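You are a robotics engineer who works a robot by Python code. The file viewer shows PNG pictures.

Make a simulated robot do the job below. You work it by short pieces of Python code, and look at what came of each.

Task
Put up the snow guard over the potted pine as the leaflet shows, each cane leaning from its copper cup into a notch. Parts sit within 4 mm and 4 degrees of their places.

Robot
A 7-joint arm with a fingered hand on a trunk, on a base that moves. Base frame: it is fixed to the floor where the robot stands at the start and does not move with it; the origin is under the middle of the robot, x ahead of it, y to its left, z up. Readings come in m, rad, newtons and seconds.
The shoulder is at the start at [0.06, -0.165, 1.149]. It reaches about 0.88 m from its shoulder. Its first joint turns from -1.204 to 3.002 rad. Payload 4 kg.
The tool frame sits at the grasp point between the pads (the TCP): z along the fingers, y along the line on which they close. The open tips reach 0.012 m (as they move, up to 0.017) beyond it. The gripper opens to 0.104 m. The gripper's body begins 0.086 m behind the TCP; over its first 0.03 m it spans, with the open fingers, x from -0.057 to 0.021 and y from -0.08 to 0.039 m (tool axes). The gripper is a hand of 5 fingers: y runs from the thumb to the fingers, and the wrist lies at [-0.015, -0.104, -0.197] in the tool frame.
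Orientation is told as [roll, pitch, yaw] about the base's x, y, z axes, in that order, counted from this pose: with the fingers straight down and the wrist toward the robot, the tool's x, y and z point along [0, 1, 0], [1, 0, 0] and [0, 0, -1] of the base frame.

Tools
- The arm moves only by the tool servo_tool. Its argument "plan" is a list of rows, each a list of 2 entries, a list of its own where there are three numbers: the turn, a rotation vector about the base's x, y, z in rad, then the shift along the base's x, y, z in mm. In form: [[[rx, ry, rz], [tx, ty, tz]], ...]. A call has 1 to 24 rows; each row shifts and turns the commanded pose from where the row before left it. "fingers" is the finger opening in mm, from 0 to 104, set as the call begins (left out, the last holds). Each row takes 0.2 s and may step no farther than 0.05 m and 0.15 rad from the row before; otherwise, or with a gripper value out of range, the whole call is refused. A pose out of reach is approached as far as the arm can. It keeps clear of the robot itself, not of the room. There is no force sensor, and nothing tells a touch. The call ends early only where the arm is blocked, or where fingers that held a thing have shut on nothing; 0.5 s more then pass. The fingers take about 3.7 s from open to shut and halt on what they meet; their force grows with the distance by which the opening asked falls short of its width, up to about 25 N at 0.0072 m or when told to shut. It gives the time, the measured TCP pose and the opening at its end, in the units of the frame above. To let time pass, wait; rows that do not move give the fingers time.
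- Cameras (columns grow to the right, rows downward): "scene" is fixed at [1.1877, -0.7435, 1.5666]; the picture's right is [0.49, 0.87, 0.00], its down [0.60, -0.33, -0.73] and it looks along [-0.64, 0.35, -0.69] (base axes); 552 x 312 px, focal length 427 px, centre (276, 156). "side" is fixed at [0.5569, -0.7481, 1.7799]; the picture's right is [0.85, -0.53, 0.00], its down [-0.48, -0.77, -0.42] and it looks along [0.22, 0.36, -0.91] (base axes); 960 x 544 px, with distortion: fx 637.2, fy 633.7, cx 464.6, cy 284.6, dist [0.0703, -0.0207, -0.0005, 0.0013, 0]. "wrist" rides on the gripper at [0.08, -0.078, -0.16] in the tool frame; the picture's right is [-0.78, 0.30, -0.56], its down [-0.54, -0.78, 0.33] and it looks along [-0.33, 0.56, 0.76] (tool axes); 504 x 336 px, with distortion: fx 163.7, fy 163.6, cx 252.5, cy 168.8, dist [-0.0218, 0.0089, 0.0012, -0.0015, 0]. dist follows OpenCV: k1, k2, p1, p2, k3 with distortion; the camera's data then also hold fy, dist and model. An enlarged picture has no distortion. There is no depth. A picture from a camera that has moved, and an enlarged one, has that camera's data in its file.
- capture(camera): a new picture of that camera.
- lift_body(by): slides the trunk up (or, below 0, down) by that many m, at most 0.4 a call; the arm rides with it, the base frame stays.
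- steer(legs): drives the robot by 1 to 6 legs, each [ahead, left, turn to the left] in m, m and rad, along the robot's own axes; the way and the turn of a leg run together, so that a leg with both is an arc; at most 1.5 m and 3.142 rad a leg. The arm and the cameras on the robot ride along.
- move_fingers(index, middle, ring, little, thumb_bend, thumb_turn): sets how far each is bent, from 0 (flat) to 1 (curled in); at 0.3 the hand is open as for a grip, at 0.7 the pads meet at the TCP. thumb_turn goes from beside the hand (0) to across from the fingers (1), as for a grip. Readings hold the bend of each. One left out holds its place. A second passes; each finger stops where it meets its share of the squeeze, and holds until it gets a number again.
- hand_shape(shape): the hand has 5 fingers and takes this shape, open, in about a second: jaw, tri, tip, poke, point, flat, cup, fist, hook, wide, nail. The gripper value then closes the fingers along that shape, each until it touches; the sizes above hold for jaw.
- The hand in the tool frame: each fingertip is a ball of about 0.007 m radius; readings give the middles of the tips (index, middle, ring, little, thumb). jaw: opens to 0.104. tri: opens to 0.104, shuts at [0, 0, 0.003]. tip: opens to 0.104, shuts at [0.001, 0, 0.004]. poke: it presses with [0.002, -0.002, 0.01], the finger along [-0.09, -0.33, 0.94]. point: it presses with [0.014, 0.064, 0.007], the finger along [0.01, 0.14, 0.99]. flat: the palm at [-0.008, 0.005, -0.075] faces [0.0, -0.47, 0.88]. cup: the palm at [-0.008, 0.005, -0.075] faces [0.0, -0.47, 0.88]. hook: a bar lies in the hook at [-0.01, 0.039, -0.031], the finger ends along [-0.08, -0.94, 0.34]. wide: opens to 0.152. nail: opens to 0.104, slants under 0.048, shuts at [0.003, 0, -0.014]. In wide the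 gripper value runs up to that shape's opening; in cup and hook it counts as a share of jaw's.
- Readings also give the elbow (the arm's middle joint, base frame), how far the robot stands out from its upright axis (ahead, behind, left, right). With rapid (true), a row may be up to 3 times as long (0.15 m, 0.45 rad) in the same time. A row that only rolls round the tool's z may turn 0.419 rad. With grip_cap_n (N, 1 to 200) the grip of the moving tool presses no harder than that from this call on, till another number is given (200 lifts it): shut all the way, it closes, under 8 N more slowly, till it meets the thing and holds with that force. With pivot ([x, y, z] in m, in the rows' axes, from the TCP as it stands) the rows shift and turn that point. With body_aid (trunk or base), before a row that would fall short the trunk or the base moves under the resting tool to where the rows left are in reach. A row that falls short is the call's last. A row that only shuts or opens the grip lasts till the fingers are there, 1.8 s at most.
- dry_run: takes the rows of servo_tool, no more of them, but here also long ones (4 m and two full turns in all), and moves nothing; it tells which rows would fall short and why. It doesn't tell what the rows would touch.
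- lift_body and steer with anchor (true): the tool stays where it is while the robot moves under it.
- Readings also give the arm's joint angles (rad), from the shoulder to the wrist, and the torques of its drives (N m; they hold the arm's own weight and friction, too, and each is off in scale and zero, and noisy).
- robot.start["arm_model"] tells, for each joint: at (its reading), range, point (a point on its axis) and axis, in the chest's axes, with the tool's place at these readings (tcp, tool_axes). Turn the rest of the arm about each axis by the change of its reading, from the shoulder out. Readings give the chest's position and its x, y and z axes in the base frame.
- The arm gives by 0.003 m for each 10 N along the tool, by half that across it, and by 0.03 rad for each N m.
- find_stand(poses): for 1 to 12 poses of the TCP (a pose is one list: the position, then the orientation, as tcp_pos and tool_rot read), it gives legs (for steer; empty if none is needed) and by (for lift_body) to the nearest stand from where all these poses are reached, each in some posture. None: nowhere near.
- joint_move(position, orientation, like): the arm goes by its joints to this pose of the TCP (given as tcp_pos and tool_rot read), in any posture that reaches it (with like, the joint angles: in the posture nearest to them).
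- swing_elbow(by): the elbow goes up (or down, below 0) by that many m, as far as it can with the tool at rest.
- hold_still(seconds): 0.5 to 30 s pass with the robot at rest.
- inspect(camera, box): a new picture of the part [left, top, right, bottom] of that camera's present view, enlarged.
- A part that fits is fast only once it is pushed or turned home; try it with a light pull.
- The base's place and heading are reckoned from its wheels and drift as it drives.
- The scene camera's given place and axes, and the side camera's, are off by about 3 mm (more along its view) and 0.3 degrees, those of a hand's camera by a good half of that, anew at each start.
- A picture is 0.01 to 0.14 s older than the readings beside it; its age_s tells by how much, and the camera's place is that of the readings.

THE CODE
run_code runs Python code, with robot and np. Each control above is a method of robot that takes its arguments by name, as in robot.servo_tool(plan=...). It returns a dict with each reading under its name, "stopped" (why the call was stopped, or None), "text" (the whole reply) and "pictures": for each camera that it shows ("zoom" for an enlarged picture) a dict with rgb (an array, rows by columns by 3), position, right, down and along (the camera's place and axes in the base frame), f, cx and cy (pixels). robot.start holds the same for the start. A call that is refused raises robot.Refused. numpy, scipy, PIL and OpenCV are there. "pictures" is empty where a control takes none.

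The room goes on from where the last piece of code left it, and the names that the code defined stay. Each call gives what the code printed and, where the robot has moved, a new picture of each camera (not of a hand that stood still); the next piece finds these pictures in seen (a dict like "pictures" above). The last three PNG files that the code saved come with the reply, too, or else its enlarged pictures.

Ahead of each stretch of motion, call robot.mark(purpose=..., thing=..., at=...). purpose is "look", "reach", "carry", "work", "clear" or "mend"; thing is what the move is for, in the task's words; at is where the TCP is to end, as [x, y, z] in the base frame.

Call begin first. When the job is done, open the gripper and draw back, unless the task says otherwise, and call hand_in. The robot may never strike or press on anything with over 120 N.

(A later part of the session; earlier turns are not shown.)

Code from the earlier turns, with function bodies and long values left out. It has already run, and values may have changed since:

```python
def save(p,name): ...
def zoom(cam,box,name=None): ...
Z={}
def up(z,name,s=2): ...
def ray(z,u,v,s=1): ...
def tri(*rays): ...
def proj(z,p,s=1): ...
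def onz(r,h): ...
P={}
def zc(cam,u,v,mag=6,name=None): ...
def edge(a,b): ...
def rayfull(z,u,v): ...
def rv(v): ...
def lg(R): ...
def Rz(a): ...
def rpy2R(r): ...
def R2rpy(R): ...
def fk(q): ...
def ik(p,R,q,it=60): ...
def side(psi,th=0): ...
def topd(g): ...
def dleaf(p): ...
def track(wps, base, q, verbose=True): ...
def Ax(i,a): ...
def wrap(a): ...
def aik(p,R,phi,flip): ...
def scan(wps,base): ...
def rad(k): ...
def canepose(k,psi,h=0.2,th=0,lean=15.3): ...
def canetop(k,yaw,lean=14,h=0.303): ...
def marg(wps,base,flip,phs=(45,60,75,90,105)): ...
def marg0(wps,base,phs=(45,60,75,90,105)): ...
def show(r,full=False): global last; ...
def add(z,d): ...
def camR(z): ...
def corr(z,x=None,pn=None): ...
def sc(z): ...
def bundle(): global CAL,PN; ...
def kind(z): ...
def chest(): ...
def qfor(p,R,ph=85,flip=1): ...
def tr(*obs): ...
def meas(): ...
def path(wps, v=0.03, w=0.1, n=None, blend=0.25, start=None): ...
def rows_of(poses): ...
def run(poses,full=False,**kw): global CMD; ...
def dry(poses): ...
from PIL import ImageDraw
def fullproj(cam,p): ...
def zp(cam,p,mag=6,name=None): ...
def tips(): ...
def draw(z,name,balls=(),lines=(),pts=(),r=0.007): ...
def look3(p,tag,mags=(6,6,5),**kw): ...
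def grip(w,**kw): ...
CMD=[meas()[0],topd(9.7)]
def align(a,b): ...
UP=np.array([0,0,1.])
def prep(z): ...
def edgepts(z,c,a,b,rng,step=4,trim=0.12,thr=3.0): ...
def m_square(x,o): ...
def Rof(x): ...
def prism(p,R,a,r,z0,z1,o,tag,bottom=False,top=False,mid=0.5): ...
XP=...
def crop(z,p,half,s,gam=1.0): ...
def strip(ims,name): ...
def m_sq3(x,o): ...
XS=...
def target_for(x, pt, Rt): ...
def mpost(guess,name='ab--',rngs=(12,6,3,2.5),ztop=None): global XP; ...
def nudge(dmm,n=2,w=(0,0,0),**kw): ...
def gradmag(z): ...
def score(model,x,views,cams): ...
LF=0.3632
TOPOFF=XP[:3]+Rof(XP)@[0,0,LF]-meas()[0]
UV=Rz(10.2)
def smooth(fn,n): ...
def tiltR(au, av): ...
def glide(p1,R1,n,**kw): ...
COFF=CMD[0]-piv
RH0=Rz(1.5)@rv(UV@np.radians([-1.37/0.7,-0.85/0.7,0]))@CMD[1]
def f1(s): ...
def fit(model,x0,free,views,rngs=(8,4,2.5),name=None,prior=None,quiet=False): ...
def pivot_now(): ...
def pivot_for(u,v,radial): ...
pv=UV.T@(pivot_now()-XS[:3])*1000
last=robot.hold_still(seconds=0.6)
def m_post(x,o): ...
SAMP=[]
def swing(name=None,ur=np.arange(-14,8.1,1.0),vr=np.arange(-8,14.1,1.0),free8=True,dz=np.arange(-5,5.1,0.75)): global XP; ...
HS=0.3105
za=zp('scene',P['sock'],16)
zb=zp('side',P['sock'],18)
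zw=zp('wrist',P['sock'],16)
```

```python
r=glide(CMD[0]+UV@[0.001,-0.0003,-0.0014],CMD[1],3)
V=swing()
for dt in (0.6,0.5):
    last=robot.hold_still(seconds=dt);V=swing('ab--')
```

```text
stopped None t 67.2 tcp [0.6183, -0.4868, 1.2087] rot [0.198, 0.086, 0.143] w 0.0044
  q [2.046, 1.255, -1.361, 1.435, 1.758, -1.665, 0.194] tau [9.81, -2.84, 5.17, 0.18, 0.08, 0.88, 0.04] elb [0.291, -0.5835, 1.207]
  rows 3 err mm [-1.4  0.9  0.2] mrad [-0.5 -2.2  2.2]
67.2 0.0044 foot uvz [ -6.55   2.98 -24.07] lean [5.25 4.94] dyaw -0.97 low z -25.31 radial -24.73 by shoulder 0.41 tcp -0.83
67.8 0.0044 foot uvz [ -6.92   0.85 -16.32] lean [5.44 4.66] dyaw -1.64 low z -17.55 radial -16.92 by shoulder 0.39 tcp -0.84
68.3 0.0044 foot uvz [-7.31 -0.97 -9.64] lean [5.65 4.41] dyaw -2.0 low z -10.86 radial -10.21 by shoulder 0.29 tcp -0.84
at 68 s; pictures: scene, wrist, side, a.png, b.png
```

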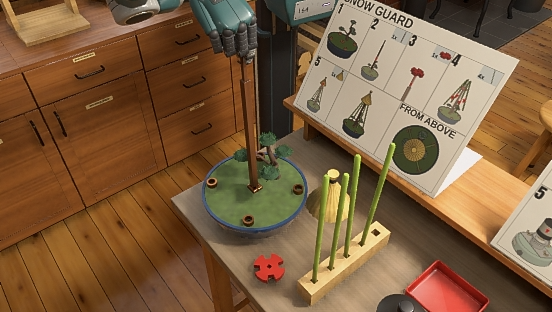

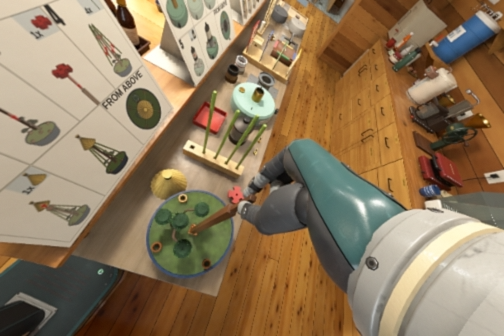

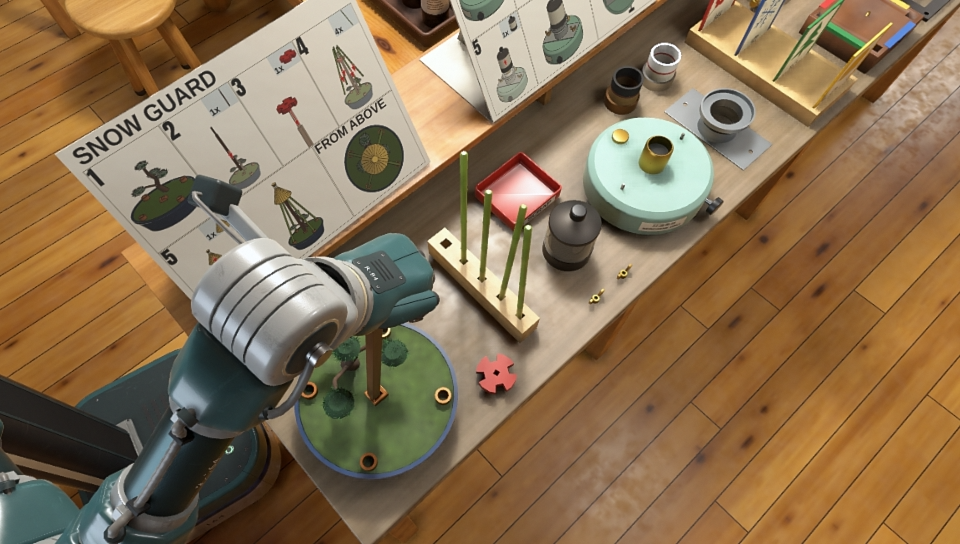

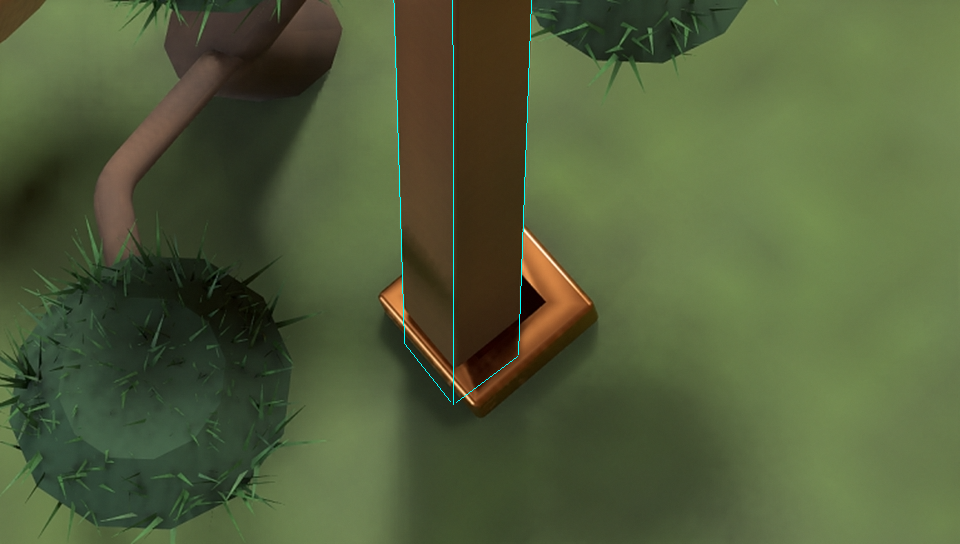

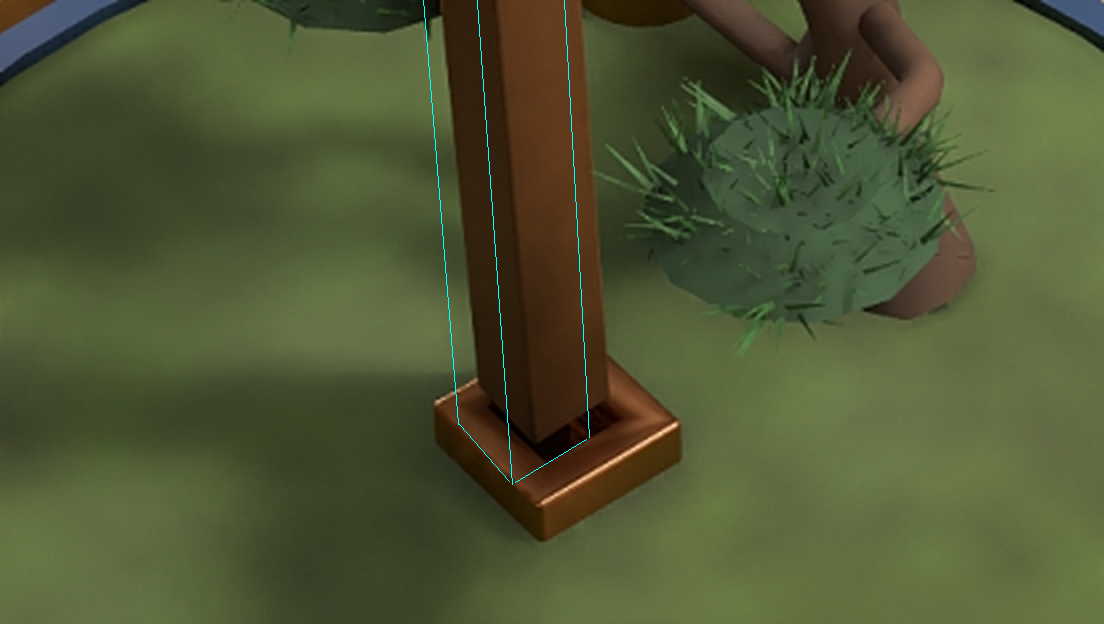

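```python
def fit(model,x0,free,views,rngs=(8,4,2.5),name=None,prior=None,quiet=False):
    x0=np.array(x0,float);x=x0.copy();cams=[corr(z) for z in views]
    if prior is None: prior=np.r_[[0.004]*3,[0.06]*3,[0.004]*20][:len(x0)]
    pr=np.array(prior)[free]
    for rng in rngs:
        data=[]
        for j,(z,c) in enumerate(zip(views,cams)):
            for key,(a,b,w) in model(x,c['position']).items():
                q=edgepts(z,c,a,b,rng)
                if len(q): data.append((j,key,q,w*min(1,np.sqrt(25/len(q)))))
        if not data: print('no edges');break
        W0=np.concatenate([np.full(len(d[2]),d[3]) for d in data])
        def f(xx):
            E=[model(xx,c['position']) for c in cams];r=[]
            for j,key,q,w in data:
                if key not in E[j]: r.append(np.full(len(q),np.nan));continue
                a,b,_=E[j][key];A,B=proj(cams[j],a),proj(cams[j],b);t=(B-A)/np.linalg.norm(B-A);r.append((q-A)@[-t[1],t[0]])
            return np.concatenate(r)
        for it in range(6):
            r=f(x);J=[]
            for i in free:
                xx=x.copy();xx[i]+=1e-6;J.append((f(xx)-r)/1e-6)
            J=np.array(J).T;ok=np.isfinite(J).all(1);s=max(0.4,rng/4)
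            w=(W0**2/(1+(r/s)**2)/s**2)[ok];H=(J[ok].T*w)@J[ok]+np.diag(1/pr**2)
            x[free]-=np.linalg.solve(H,(J[ok].T*w)@r[ok]+(x-x0)[free]/pr**2)
    global FITSD;FITSD=np.sqrt(np.diag(np.linalg.inv(H)))
    if not quiet: print('  fit n',len(r),'med',np.nanmedian(np.abs(r)).round(2),'inl',(np.abs(r)<0.8).mean().round(2))
    if name:
        for z,c,nm in zip(views,cams,name):
            if nm!='-': draw(z,nm+'.png',lines=[e[:2] for e in model(x,c['position']).values()])
    return x
def swing(name=None,ur=np.arange(-14,8.1,1.0),vr=np.arange(-8,14.1,1.0),free8=True,dz=np.arange(-5,5.1,0.75),V=None):
    global XP
    p=meas()[0];top=p+TOPOFF;new=V is None
    if new: V=[zp('side',P['sock']+[0,0,0.02],9),zp('scene',P['sock']+[0,0,0.02],8),zp('scene',top+(XS[:3]-top)*0.2,6),zp('side',top+(XS[:3]-top)*0.42,9)]
    cams=[corr(z) for z in V]
    def G(u,v,z=0):
        f=XS[:3]+UV@[u/1000,v/1000,0];d=top-f;d[2]=np.sqrt(LF**2-d[:2]@d[:2]);g=XP.copy();g[:3]=top-d;g[8]=HS
        if z: o=cams[0]['position'];g[:3]+=(o-g[:3])/(o[2]-g[2])*z/1000;d=top-g[:3]
        g[3:5]=lg(align(UP,d/np.linalg.norm(d)))[:2];g[5]=XS[3];return g
    u,v=max(((u,v) for u in ur for v in vr),key=lambda a:score(m_post,G(*a),V[:2],cams[:2]))
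    z=max(dz,key=lambda z:score(m_post,G(u,v,z),V[:2],cams[:2]))
    g=G(u,v,z);pr=np.r_[[0.001]*3,0.004,0.004,0.02,1,1,0.002]
    XP=fit(m_post,g,[0,1,2,3,4,5]+([8] if free8 else []),V,rngs=(9,5,3,2.5),name=name,quiet=True,prior=pr)
    R=Rof(XP);low=XP[:3]+R@[0.007,-0.007,0];tl=np.degrees(UV.T@[XP[3],XP[4],0]);rad_=(XP[:3]-XS[:3])@R[:,2]*1000
    print(last['time'],last['grip_width'],'foot uvz',(UV.T@(XP[:3]-XS[:3])*1000).round(2),'lean',tl[[1,0]].round(2),'dyaw',np.degrees(XP[5]-XS[3]).round(2),'low z %.2f'%((low-XS[:3])[2]*1000),'radial %.2f'%rad_,'by shoulder %.2f'%(rad_+(XP[8]-HS)*1000),'tcp %.2f'%((np.linalg.norm(top-XS[:3])-LF)*1000))
    if new: SAMP.append((last['time'],XP.copy(),V))
    return V
for s in SAMP[:]: V=swing('ab--',V=s[2])
```

```text
68.3 0.0044 foot uvz [-8.07  2.98  3.76] lean [5.75 5.17] dyaw -0.47 low z 2.43 radial 2.65 by shoulder 1.90 tcp -0.84
68.3 0.0044 foot uvz [-4.34  0.9   0.09] lean [5.26 4.95] dyaw -0.43 low z -1.16 radial -0.39 by shoulder 0.50 tcp -0.84
68.3 0.0044 foot uvz [-4.24  0.89  0.31] lean [5.22 4.97] dyaw -0.59 low z -0.93 radial -0.15 by shoulder 0.50 tcp -0.84
68.3 0.0044 foot uvz [-4.24  0.88  0.31] lean [5.21 4.97] dyaw -0.58 low z -0.93 radial -0.15 by shoulder 0.48 tcp -0.84
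at 68 s; pictures: a.png, b.png
```

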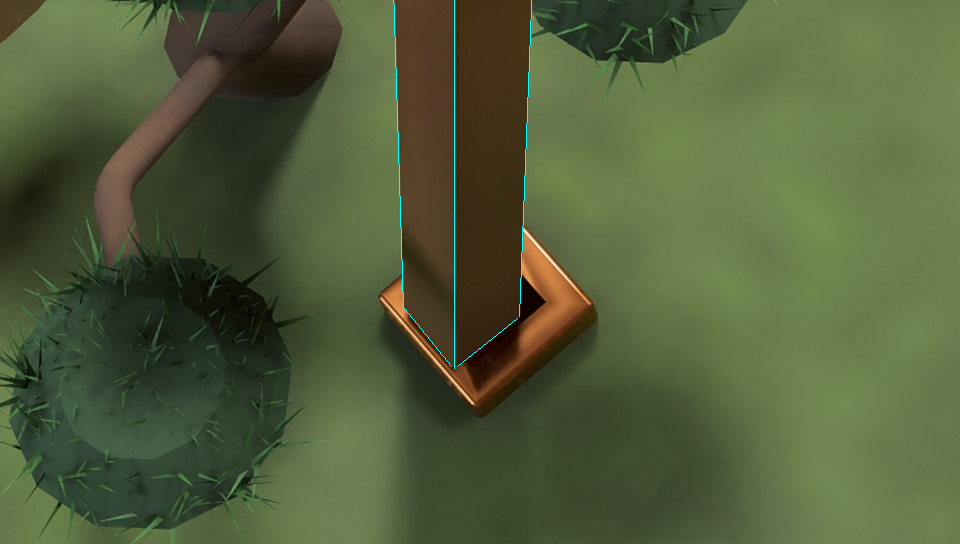

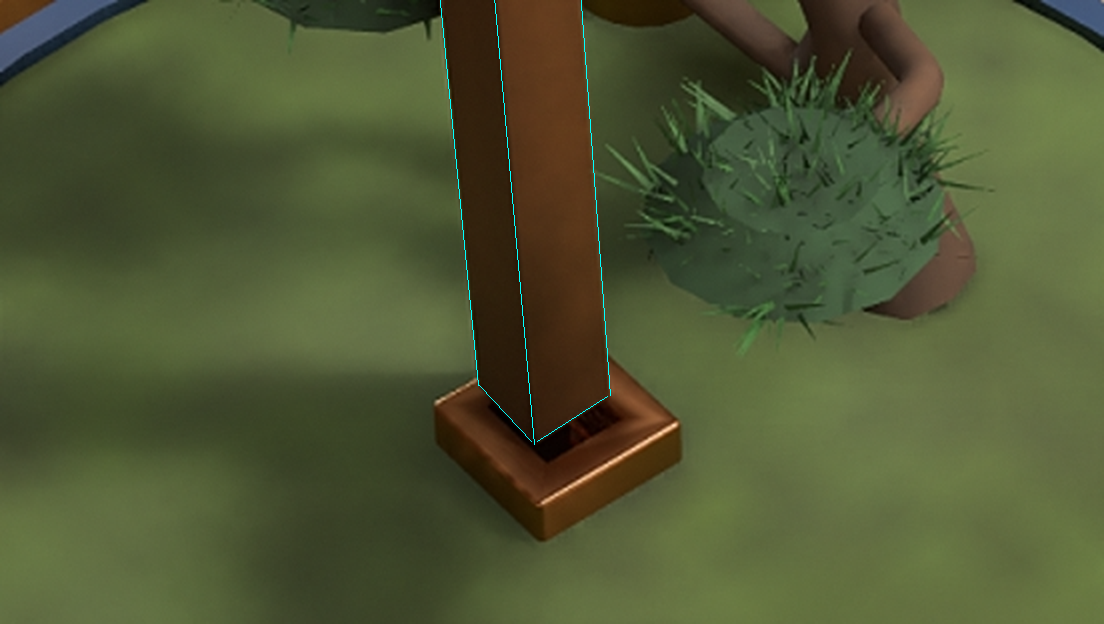

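```python
HS=0.31114
pv=UV.T@(XP[:3]+Rof(XP)@[0,0,LF]-XS[:3])*1000;print(pv)
r=glide(CMD[0]+pivot_for(pv[0]+13,pv[1]-11,0.25)-pivot_for(pv[0],pv[1],-0.15),CMD[1],8)
V=swing(ur=np.arange(-8,12.1,1.0),vr=np.arange(-12,6.1,1.0))
last=robot.hold_still(seconds=0.5);V=swing('ab--',ur=np.arange(-8,12.1,1.0),vr=np.arange(-12,6.1,1.0))
```

```text
[ 28.7294 -30.525  360.6471]
stopped None t 70.1 tcp [0.632, -0.496, 1.2075] rot [0.198, 0.086, 0.143] w 0.0044
  q [2.032, 1.223, -1.363, 1.363, 1.747, -1.656, 0.15] tau [10.2, -3.51, 5.29, 0.08, 0.1, 0.82, 0.0] elb [0.2996, -0.58, 1.2146]
  rows 8 err mm [-2.4  0.2  1. ] mrad [-0.5 -2.2  2.2]
70.1 0.0044 foot uvz [ 1.93 -1.96  0.32] lean [6.3  6.31] dyaw -0.42 low z -1.22 radial 0.74 by shoulder 0.43 tcp 0.21
70.6 0.0044 foot uvz [ 1.89 -1.92  0.31] lean [6.33 6.29] dyaw -0.42 low z -1.23 radial 0.72 by shoulder 0.56 tcp 0.19
at 71 s; pictures: scene, wrist, side, a.png, b.png
```

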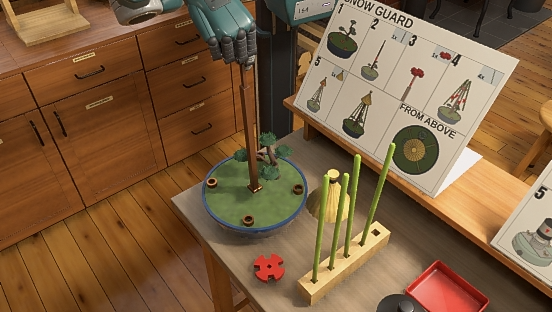

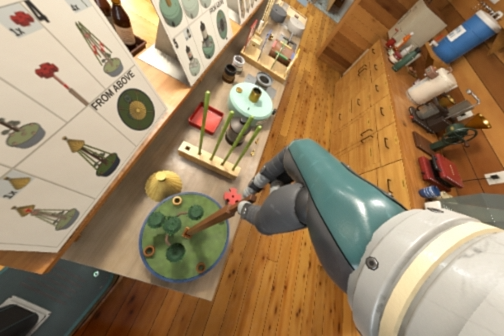

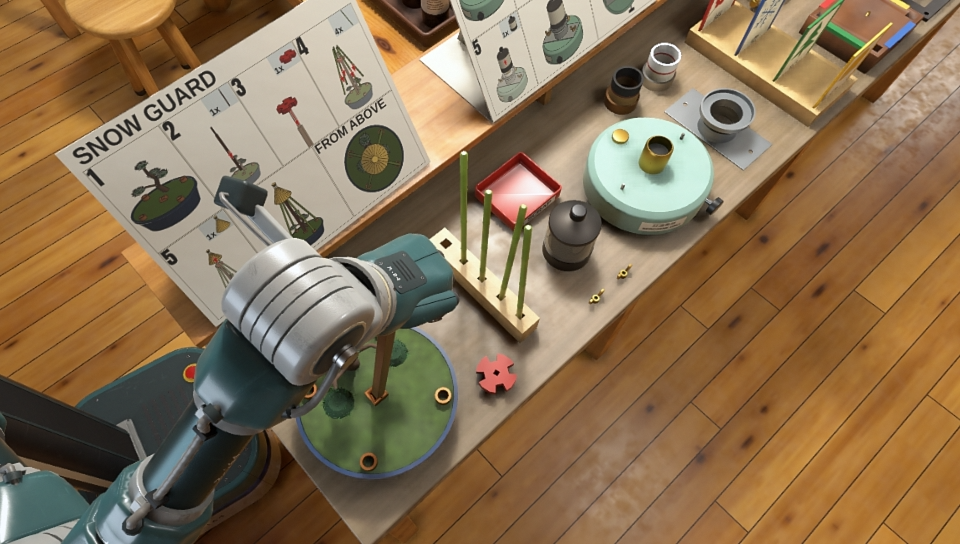

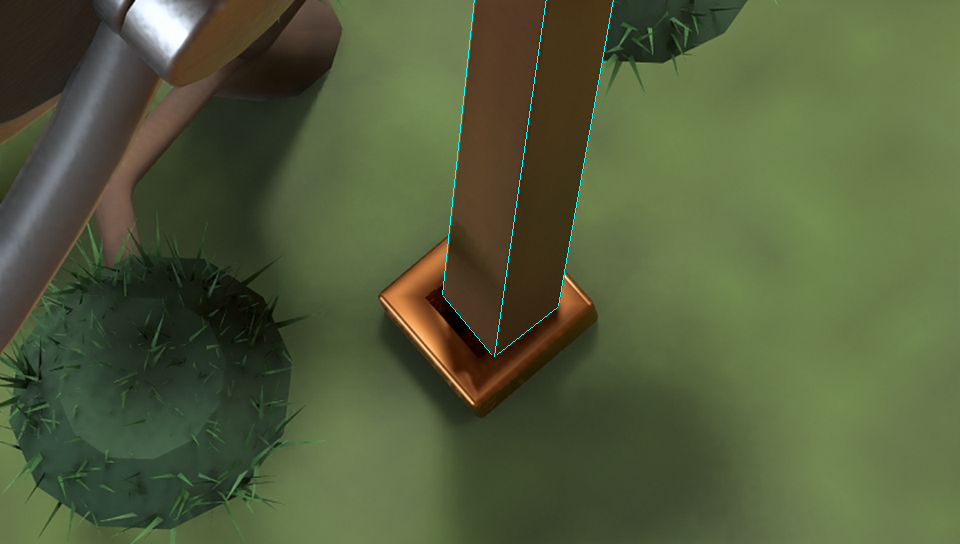

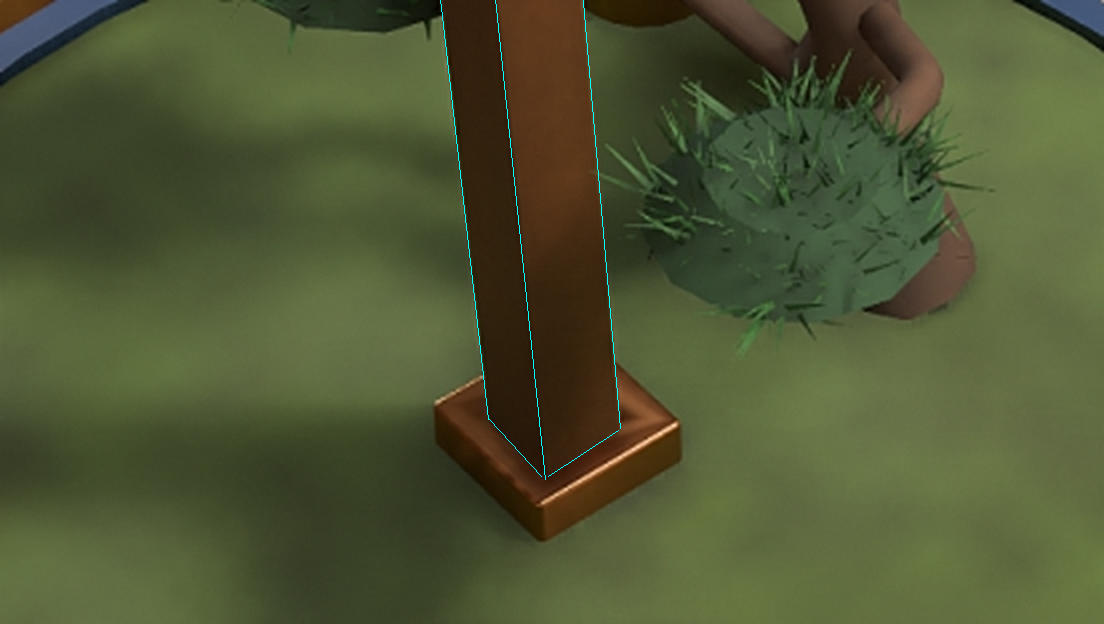

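```python
def close3(p,name='a.png'):
    za=zp('scene',p,12);zb=zp('side',p,18);zw=zp('wrist',p,14)
    strip([crop(za,p,110,520,0.6),crop(zb,p,200,520,0.6),crop(zw,p,100,520,0.6)],name)
close3(XS[:3])
Z['g12']=zp('wrist',meas()[0],6,'b.png')
```

```text
at 71 s; pictures: a.png, b.png
```

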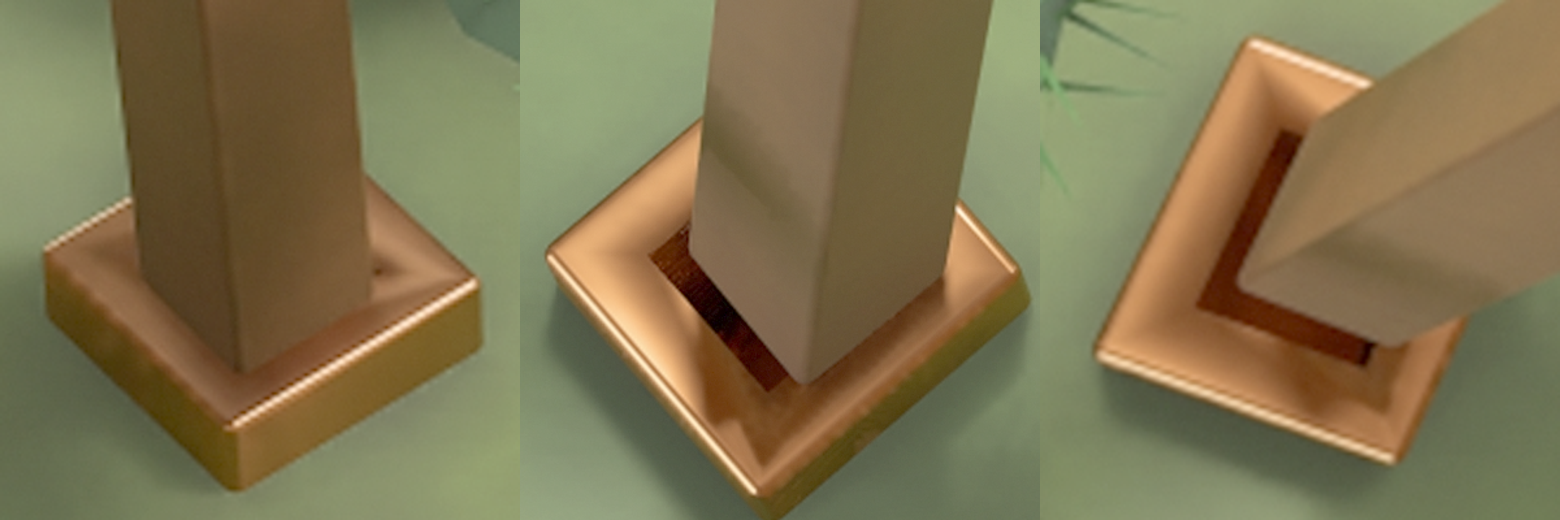

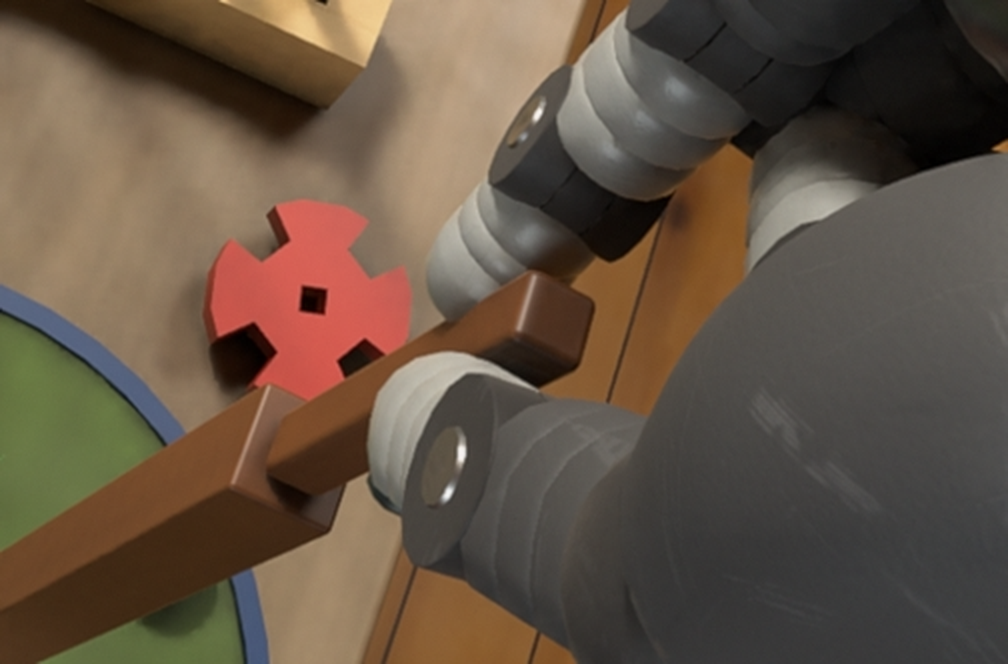

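```python
pv=UV.T@(XP[:3]+Rof(XP)@[0,0,LF]-XS[:3])*1000;print(pv)
c0=CMD[0]-pivot_for(pv[0],pv[1],0.6);R0_=CMD[1];w=lg(Rz(-0.6)@RH0@R0_.T);print(c0,COFF)
def f2(t):
    s=0.5-0.5*np.cos(np.pi*np.clip((t-0.1)/0.9,0,1))
    return (pivot_for(pv[0]*(1-s),pv[1]*(1-s),np.interp(t,[0,0.25,0.55,1],[0.6,-1.2,-2.2,-6]))+c0*(1-s)+(COFF-[0.0005,0,0])*s,rv(w*s)@R0_)
r=run([f2(i/14) for i in range(1,15)],1)
close3(XS[:3])
Z['g13']=zp('wrist',meas()[0],6,'b.png')
def m_post2(x,o): return prism(x[:3],Rof(x),x[6],x[7],max(0.004,XS[2]-x[2]+0.004),x[8],o,'b',top=True)
def mtop(name='--c-',g=None):
    global XP
    if g is None:
        top=meas()[0]+TOPOFF;d=top-XS[:3];d/=np.linalg.norm(d);g=XP.copy();g[:3]=top-d*LF;g[3:5]=lg(align(UP,d))[:2];g[5]=XS[3];g[8]=HS
    sh=g[:3]+Rof(g)@[0,0,HS]
    V=[zp('side',P['sock']+[0,0,0.02],9),zp('scene',P['sock']+[0,0,0.02],8),zp('scene',sh,6),zp('side',sh-[0,0,0.02],9)]
    cams=[corr(z) for z in V]
    g=fit(m_post2,g,[0,1,3,4,5],V,rngs=(14,8,4),quiet=True)
    g[2]+=max(np.arange(-0.006,0.008,0.0003),key=lambda z:score(lambda x,o:{k:e for k,e in m_post2(x,o).items() if k[1]=='e'},g+np.eye(9)[2]*z,V[2:],cams[2:]))
    XP=fit(m_post2,g,[0,1,2,3,4,5],V,rngs=(4,3,2.5),name=name)
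    tl=np.degrees(UV.T@[XP[3],XP[4],0]);print('foot uvz',(UV.T@(XP[:3]-XS[:3])*1000).round(2),'lean',tl[[1,0]].round(2),'dyaw',np.degrees(XP[5]-XS[3]).round(2),'tcp depth',round((meas()[0][2]-LF-XS[2])*1000,2))
    return V
V=mtop()
```

```text
[ 41.8655 -41.6144 359.1141]
[ 0.003  -0.0017 -0.0011] [ 0.0031 -0.0017 -0.0003]
stopped None t 74.3 tcp [0.5848, -0.463, 1.2057] rot [0.005, -0.05, 0.171] w 0.0044
  q [2.051, 1.382, -1.309, 1.778, 1.648, -1.59, 0.262] tau [7.42, -3.55, 5.19, -1.37, -0.21, 0.92, 0.0] elb [0.2491, -0.5932, 1.1924]
  tips [[0.0019, 0.0094, 0.0045], [-0.0092, -0.0014, -0.0594], [-0.0251, -0.0041, -0.0661], [-0.0371, -0.0054, -0.0702], [0.0014, -0.0081, 0.0036]] bend [0.67, 1.0, 1.0, 1.0, 0.68, 1.0] base [0.1196, -0.0983, -0.002] chest [0.124, -0.1045, 1.1487] [[1.0, -0.0018, -0.0015], [0.0018, 1.0, 0.004], [0.0015, -0.004, 1.0]]
  rows 14 err mm [-0.7 -0.3  0.2] mrad [ 5.  -0.2  4. ]
  fit n 746 med 0.13 inl 0.89
foot uvz [ -0.15  -0.16 -11.38] lean [0.04 0.04] dyaw 0.26 tcp depth -6.14
at 74 s; pictures: scene, wrist, side, a.png, b.png, c.png
```

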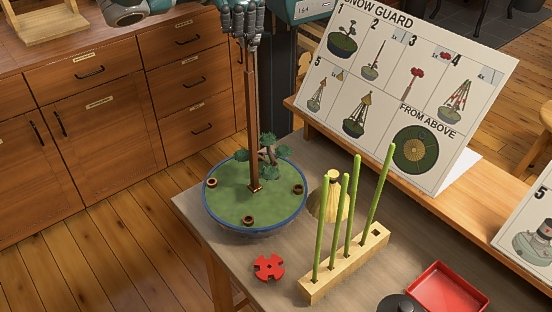

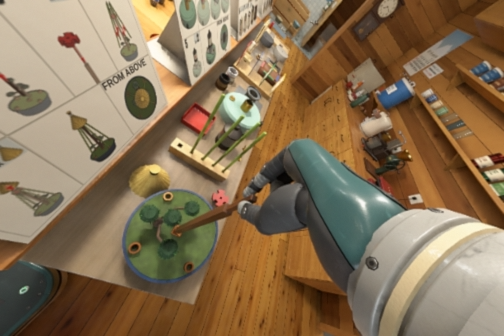

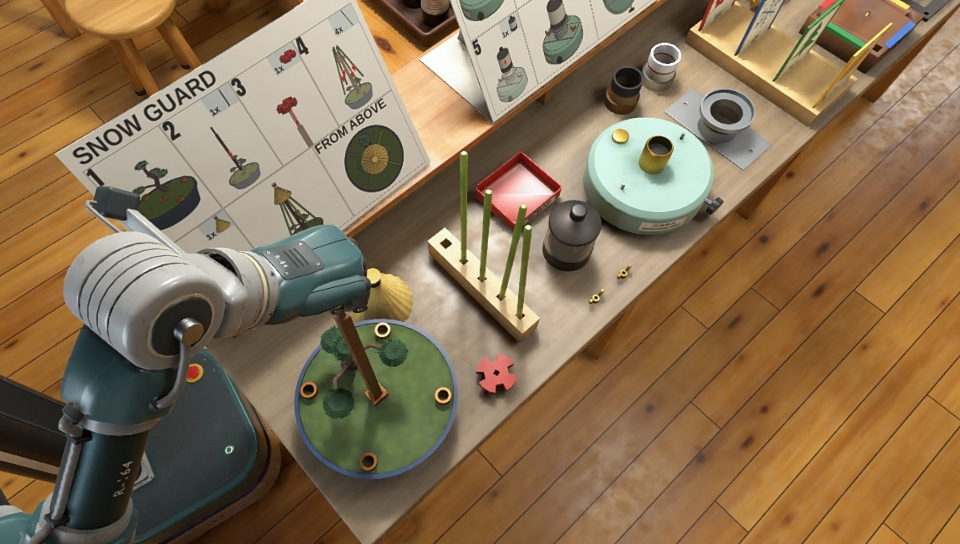

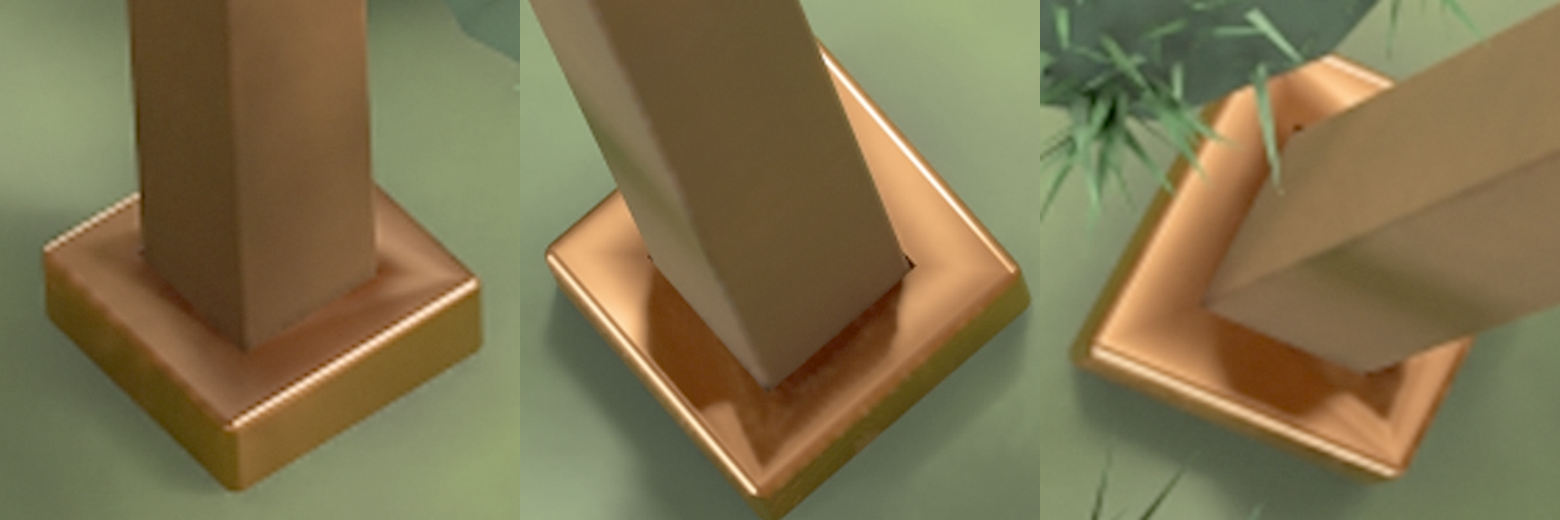

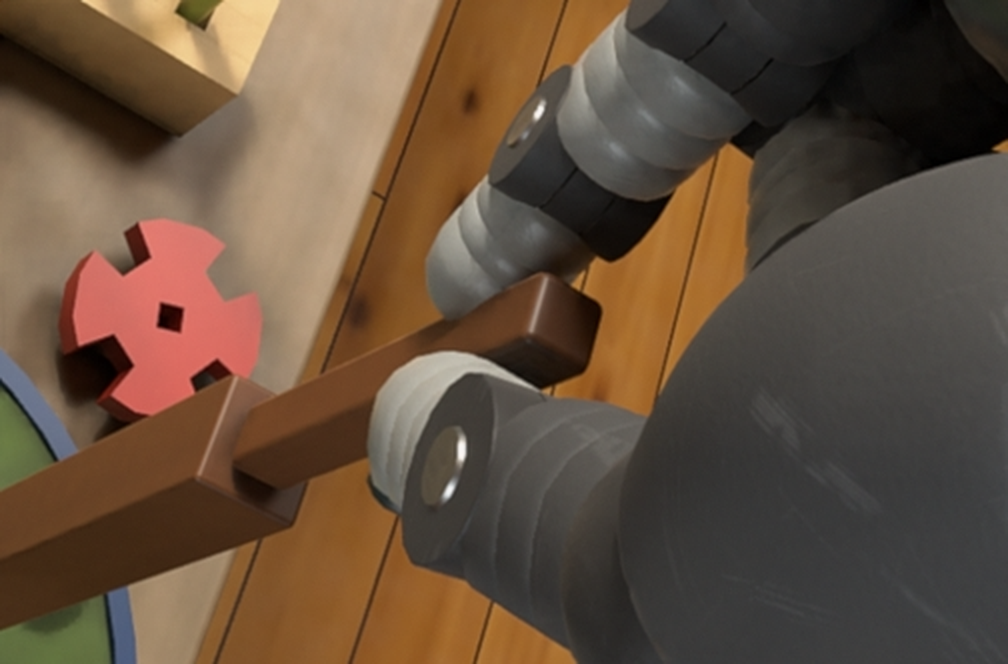

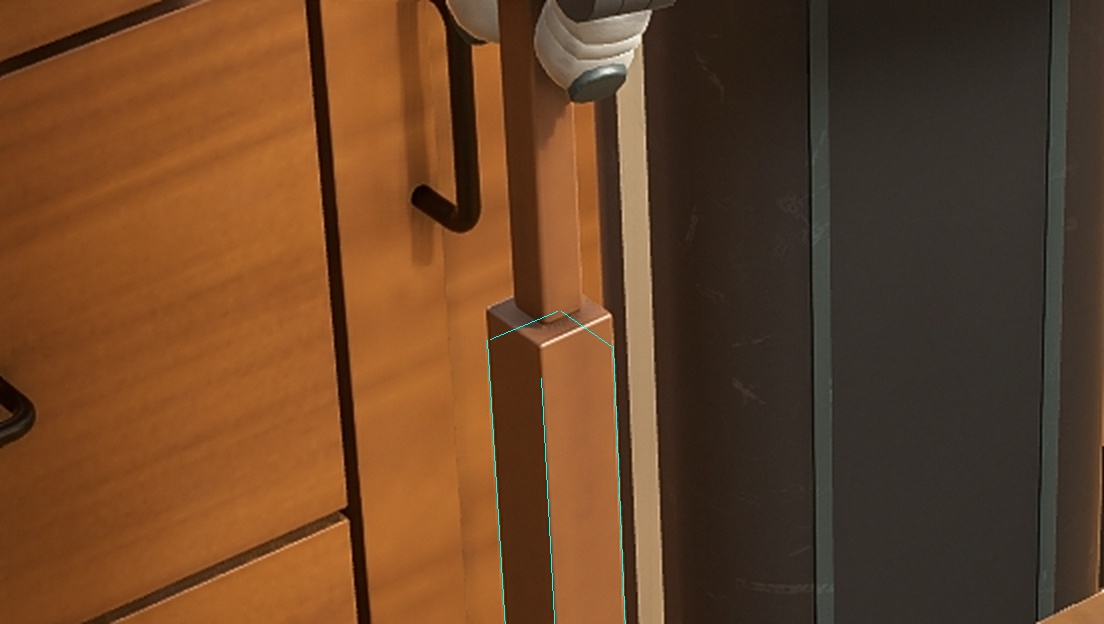

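```python
robot.mark(purpose='work',thing='post',at=[0.585,-0.463,1.174])
r=glide(CMD[0]+[0,0,-0.0315],CMD[1],9)
Z['g14']=zp('wrist',meas()[0],6,'a.png')
sh=XS[:3]+[0,0,HS-0.036]
Z['h_c']=zp('scene',sh,6);draw(Z['h_c'],'b.png',pts=[sh+UV@[0.0067,-0.0067,0]])
Z['h_s']=zp('side',sh,9);draw(Z['h_s'],'c.png',pts=[sh+UV@[0.0067,-0.0067,0]])
```

```text
stopped None t 76.4 tcp [0.5844, -0.4627, 1.1734] rot [0.005, -0.05, 0.171] w 0.0044
  q [1.991, 1.44, -1.326, 1.847, 1.634, -1.513, 0.267] tau [7.05, -2.1, 5.59, -1.26, -0.12, 0.96, -0.01] elb [0.2335, -0.5986, 1.1763]
  rows 9 err mm [-1.1  0.  -0.6] mrad [ 5.  -0.2  4. ]
at 76 s; pictures: scene, wrist, side, a.png, b.png, c.png
```

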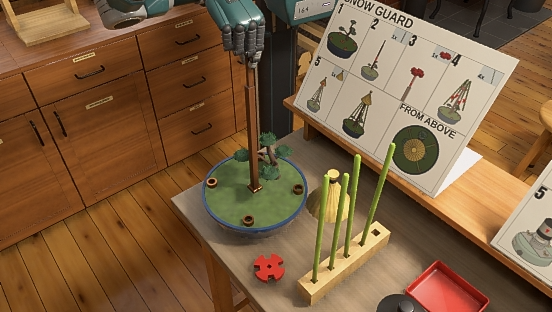

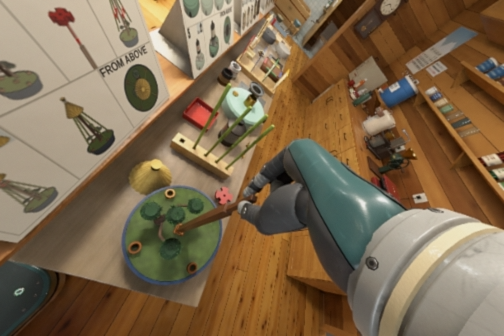

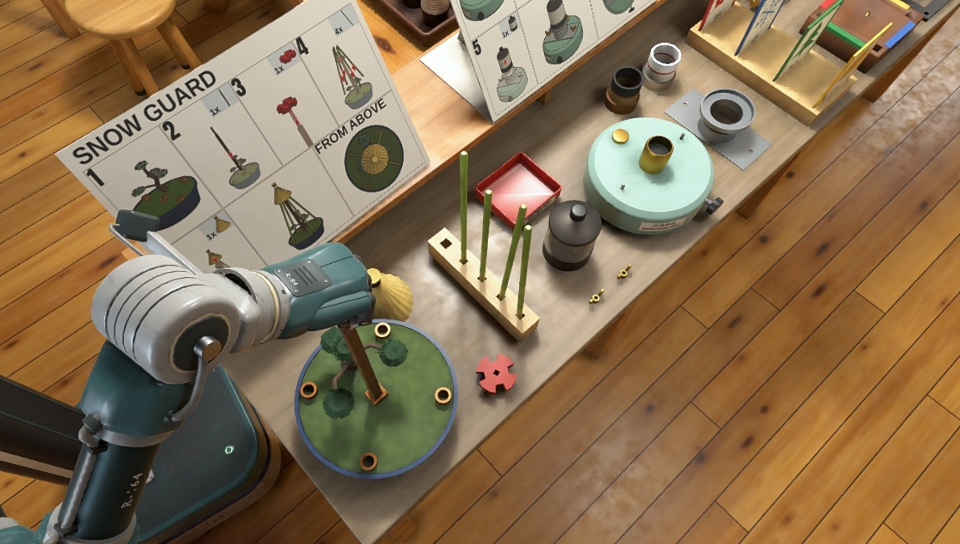

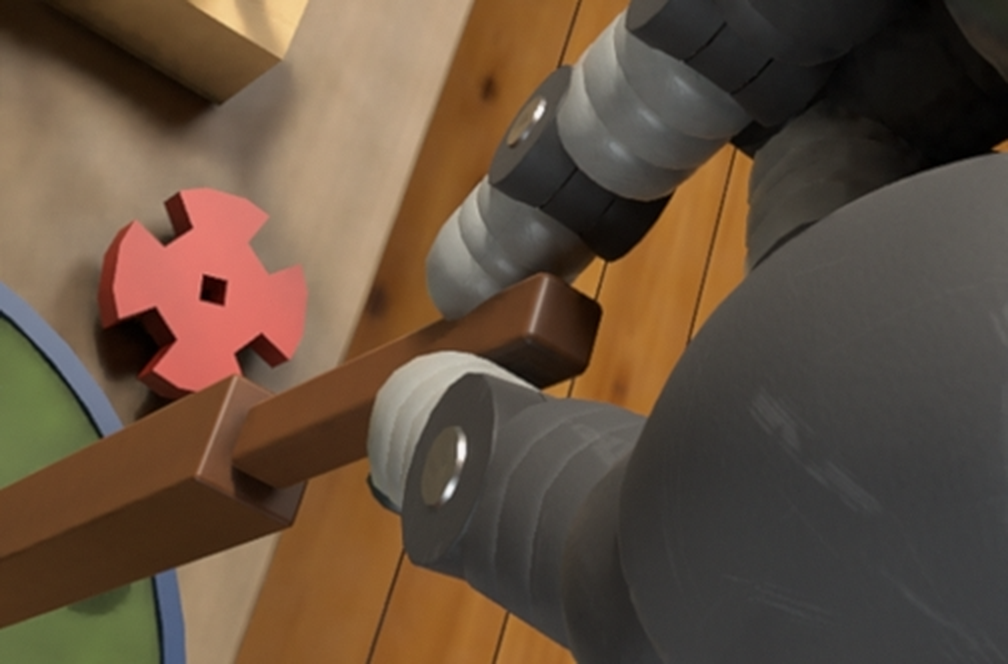

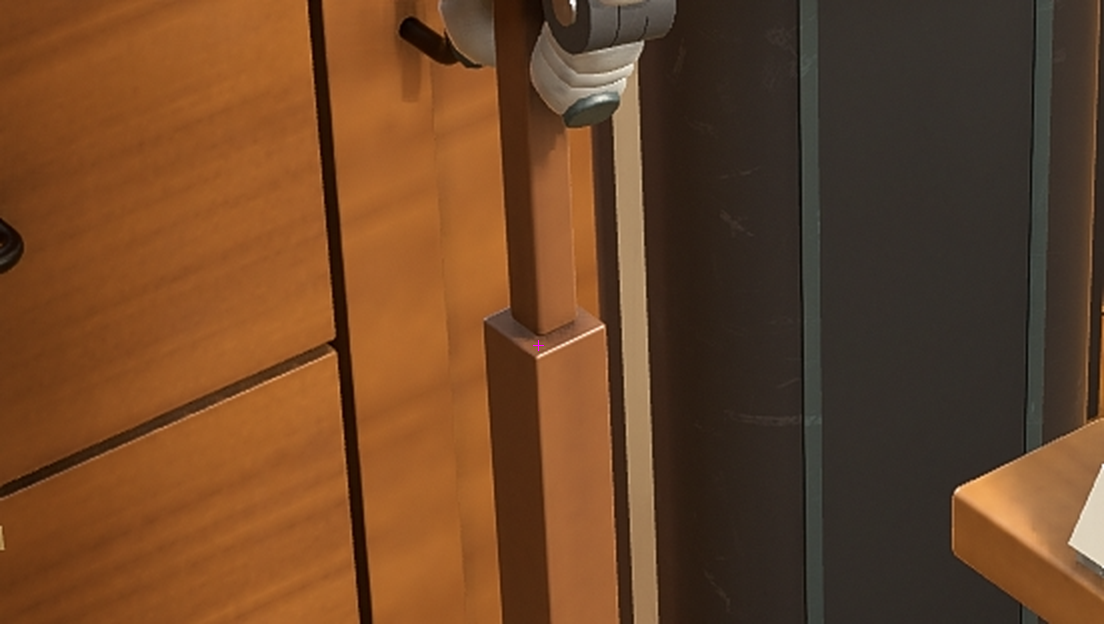

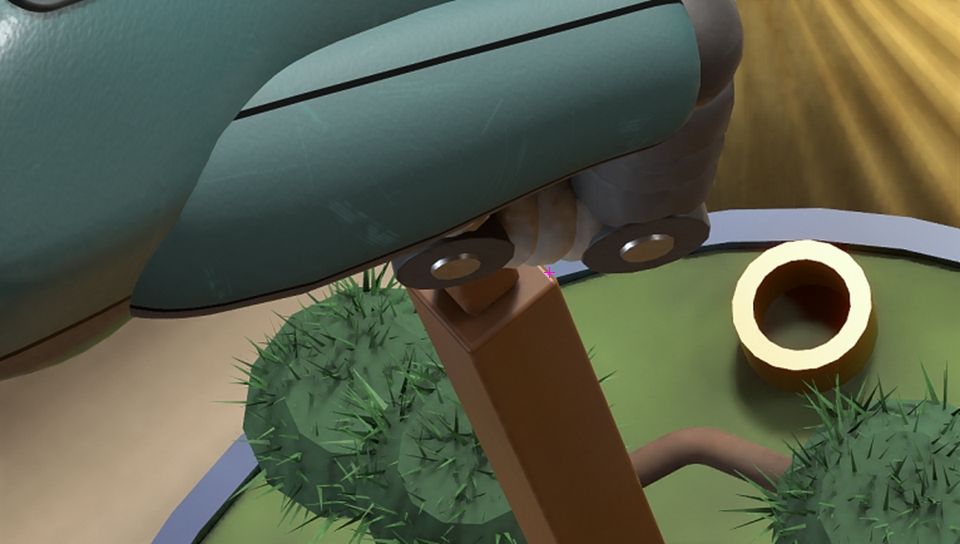

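```python
r=glide(CMD[0]+[0,0,-0.007],CMD[1],5)
Z['g14']=zp('wrist',meas()[0],6,'a.png')
Z['h_c']=zp('scene',sh,6);draw(Z['h_c'],'b.png',pts=[sh+UV@[0.0067,-0.0067,-d] for d in (0,0.004,0.009)])
```

```text
stopped None t 78.0 tcp [0.5855, -0.462, 1.1714] rot [0.006, -0.057, 0.169] w 0.0047
  q [1.983, 1.447, -1.328, 1.857, 1.63, -1.499, 0.271] tau [4.83, -2.38, 3.52, -1.15, -0.2, 0.28, -0.07] elb [0.2361, -0.599, 1.1792]
  rows 5 err mm [0.  0.7 4.4] mrad [ 7.1 -6.9  2.1]
at 78 s; pictures: scene, wrist, side, a.png, b.png
```

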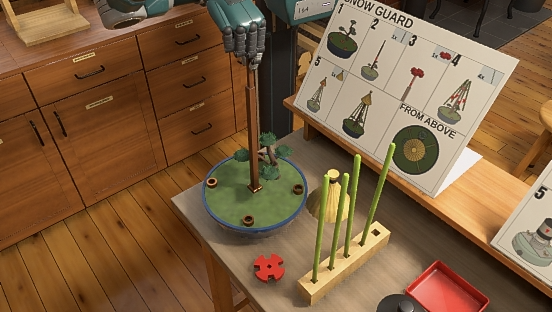

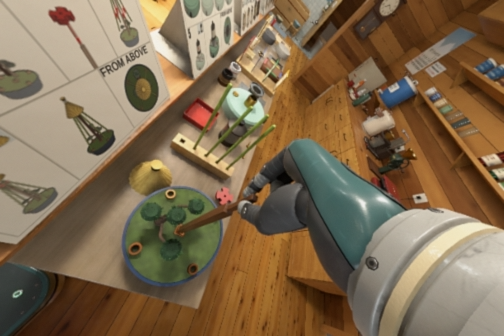

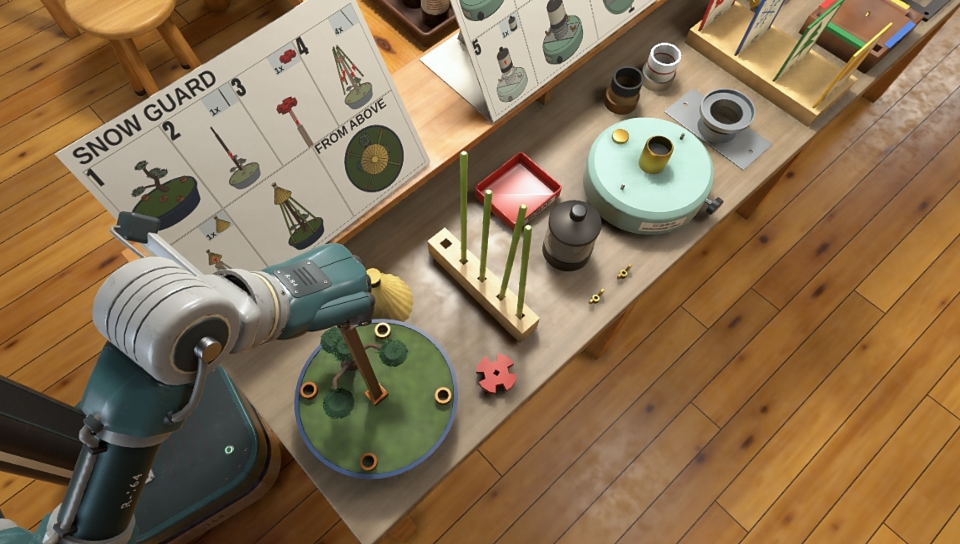

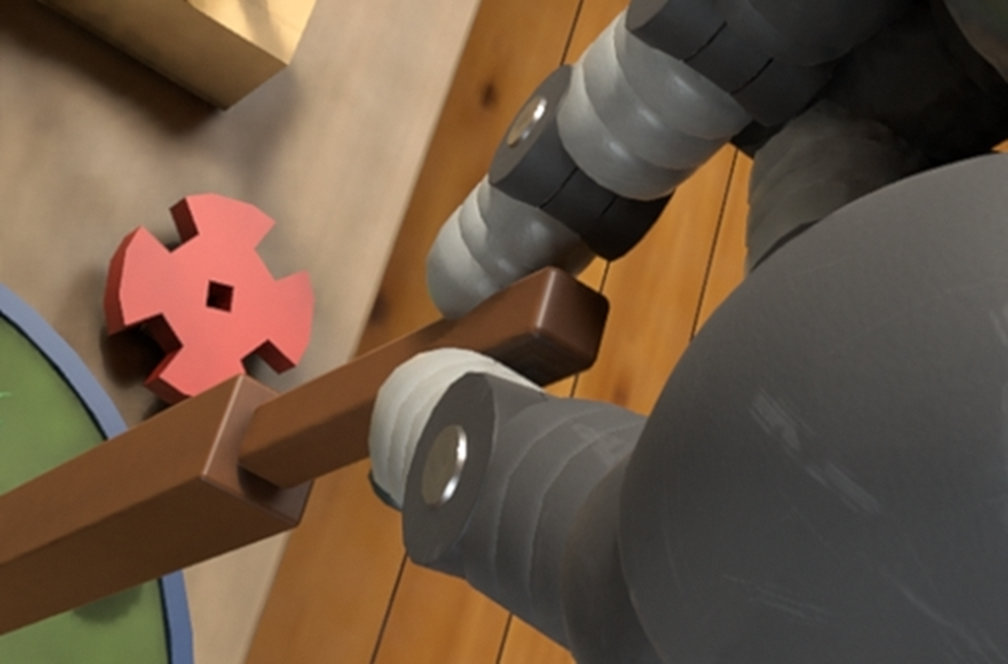

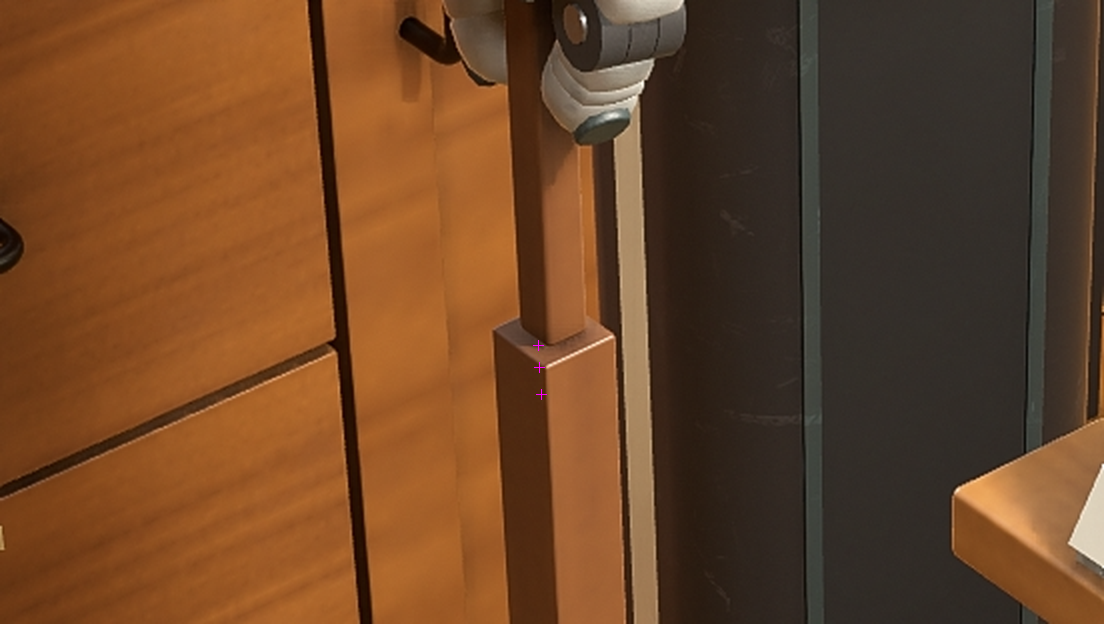

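```python
z=Z['s_sock'];c=corr(z);u0,v0=proj(c,XS[:3]);im=crop(z,XS[:3],70,840,0.45);d=ImageDraw.Draw(im)
for dep in (0,0.03,0.035,0.04,0.045,0.05):
    u,v=(proj(c,XS[:3]+UV@[0.00716,0.00716,-dep])-[int(u0-70),int(v0-70)]+0.5)*6;d.ellipse([u-2,v-2,u+2,v+2],fill=(0,255,255));d.text((u+8,v-6),str(int(dep*1000)),fill=(0,255,255))
im.save('a.png')
```

```text
at 78 s; pictures: a.png
```

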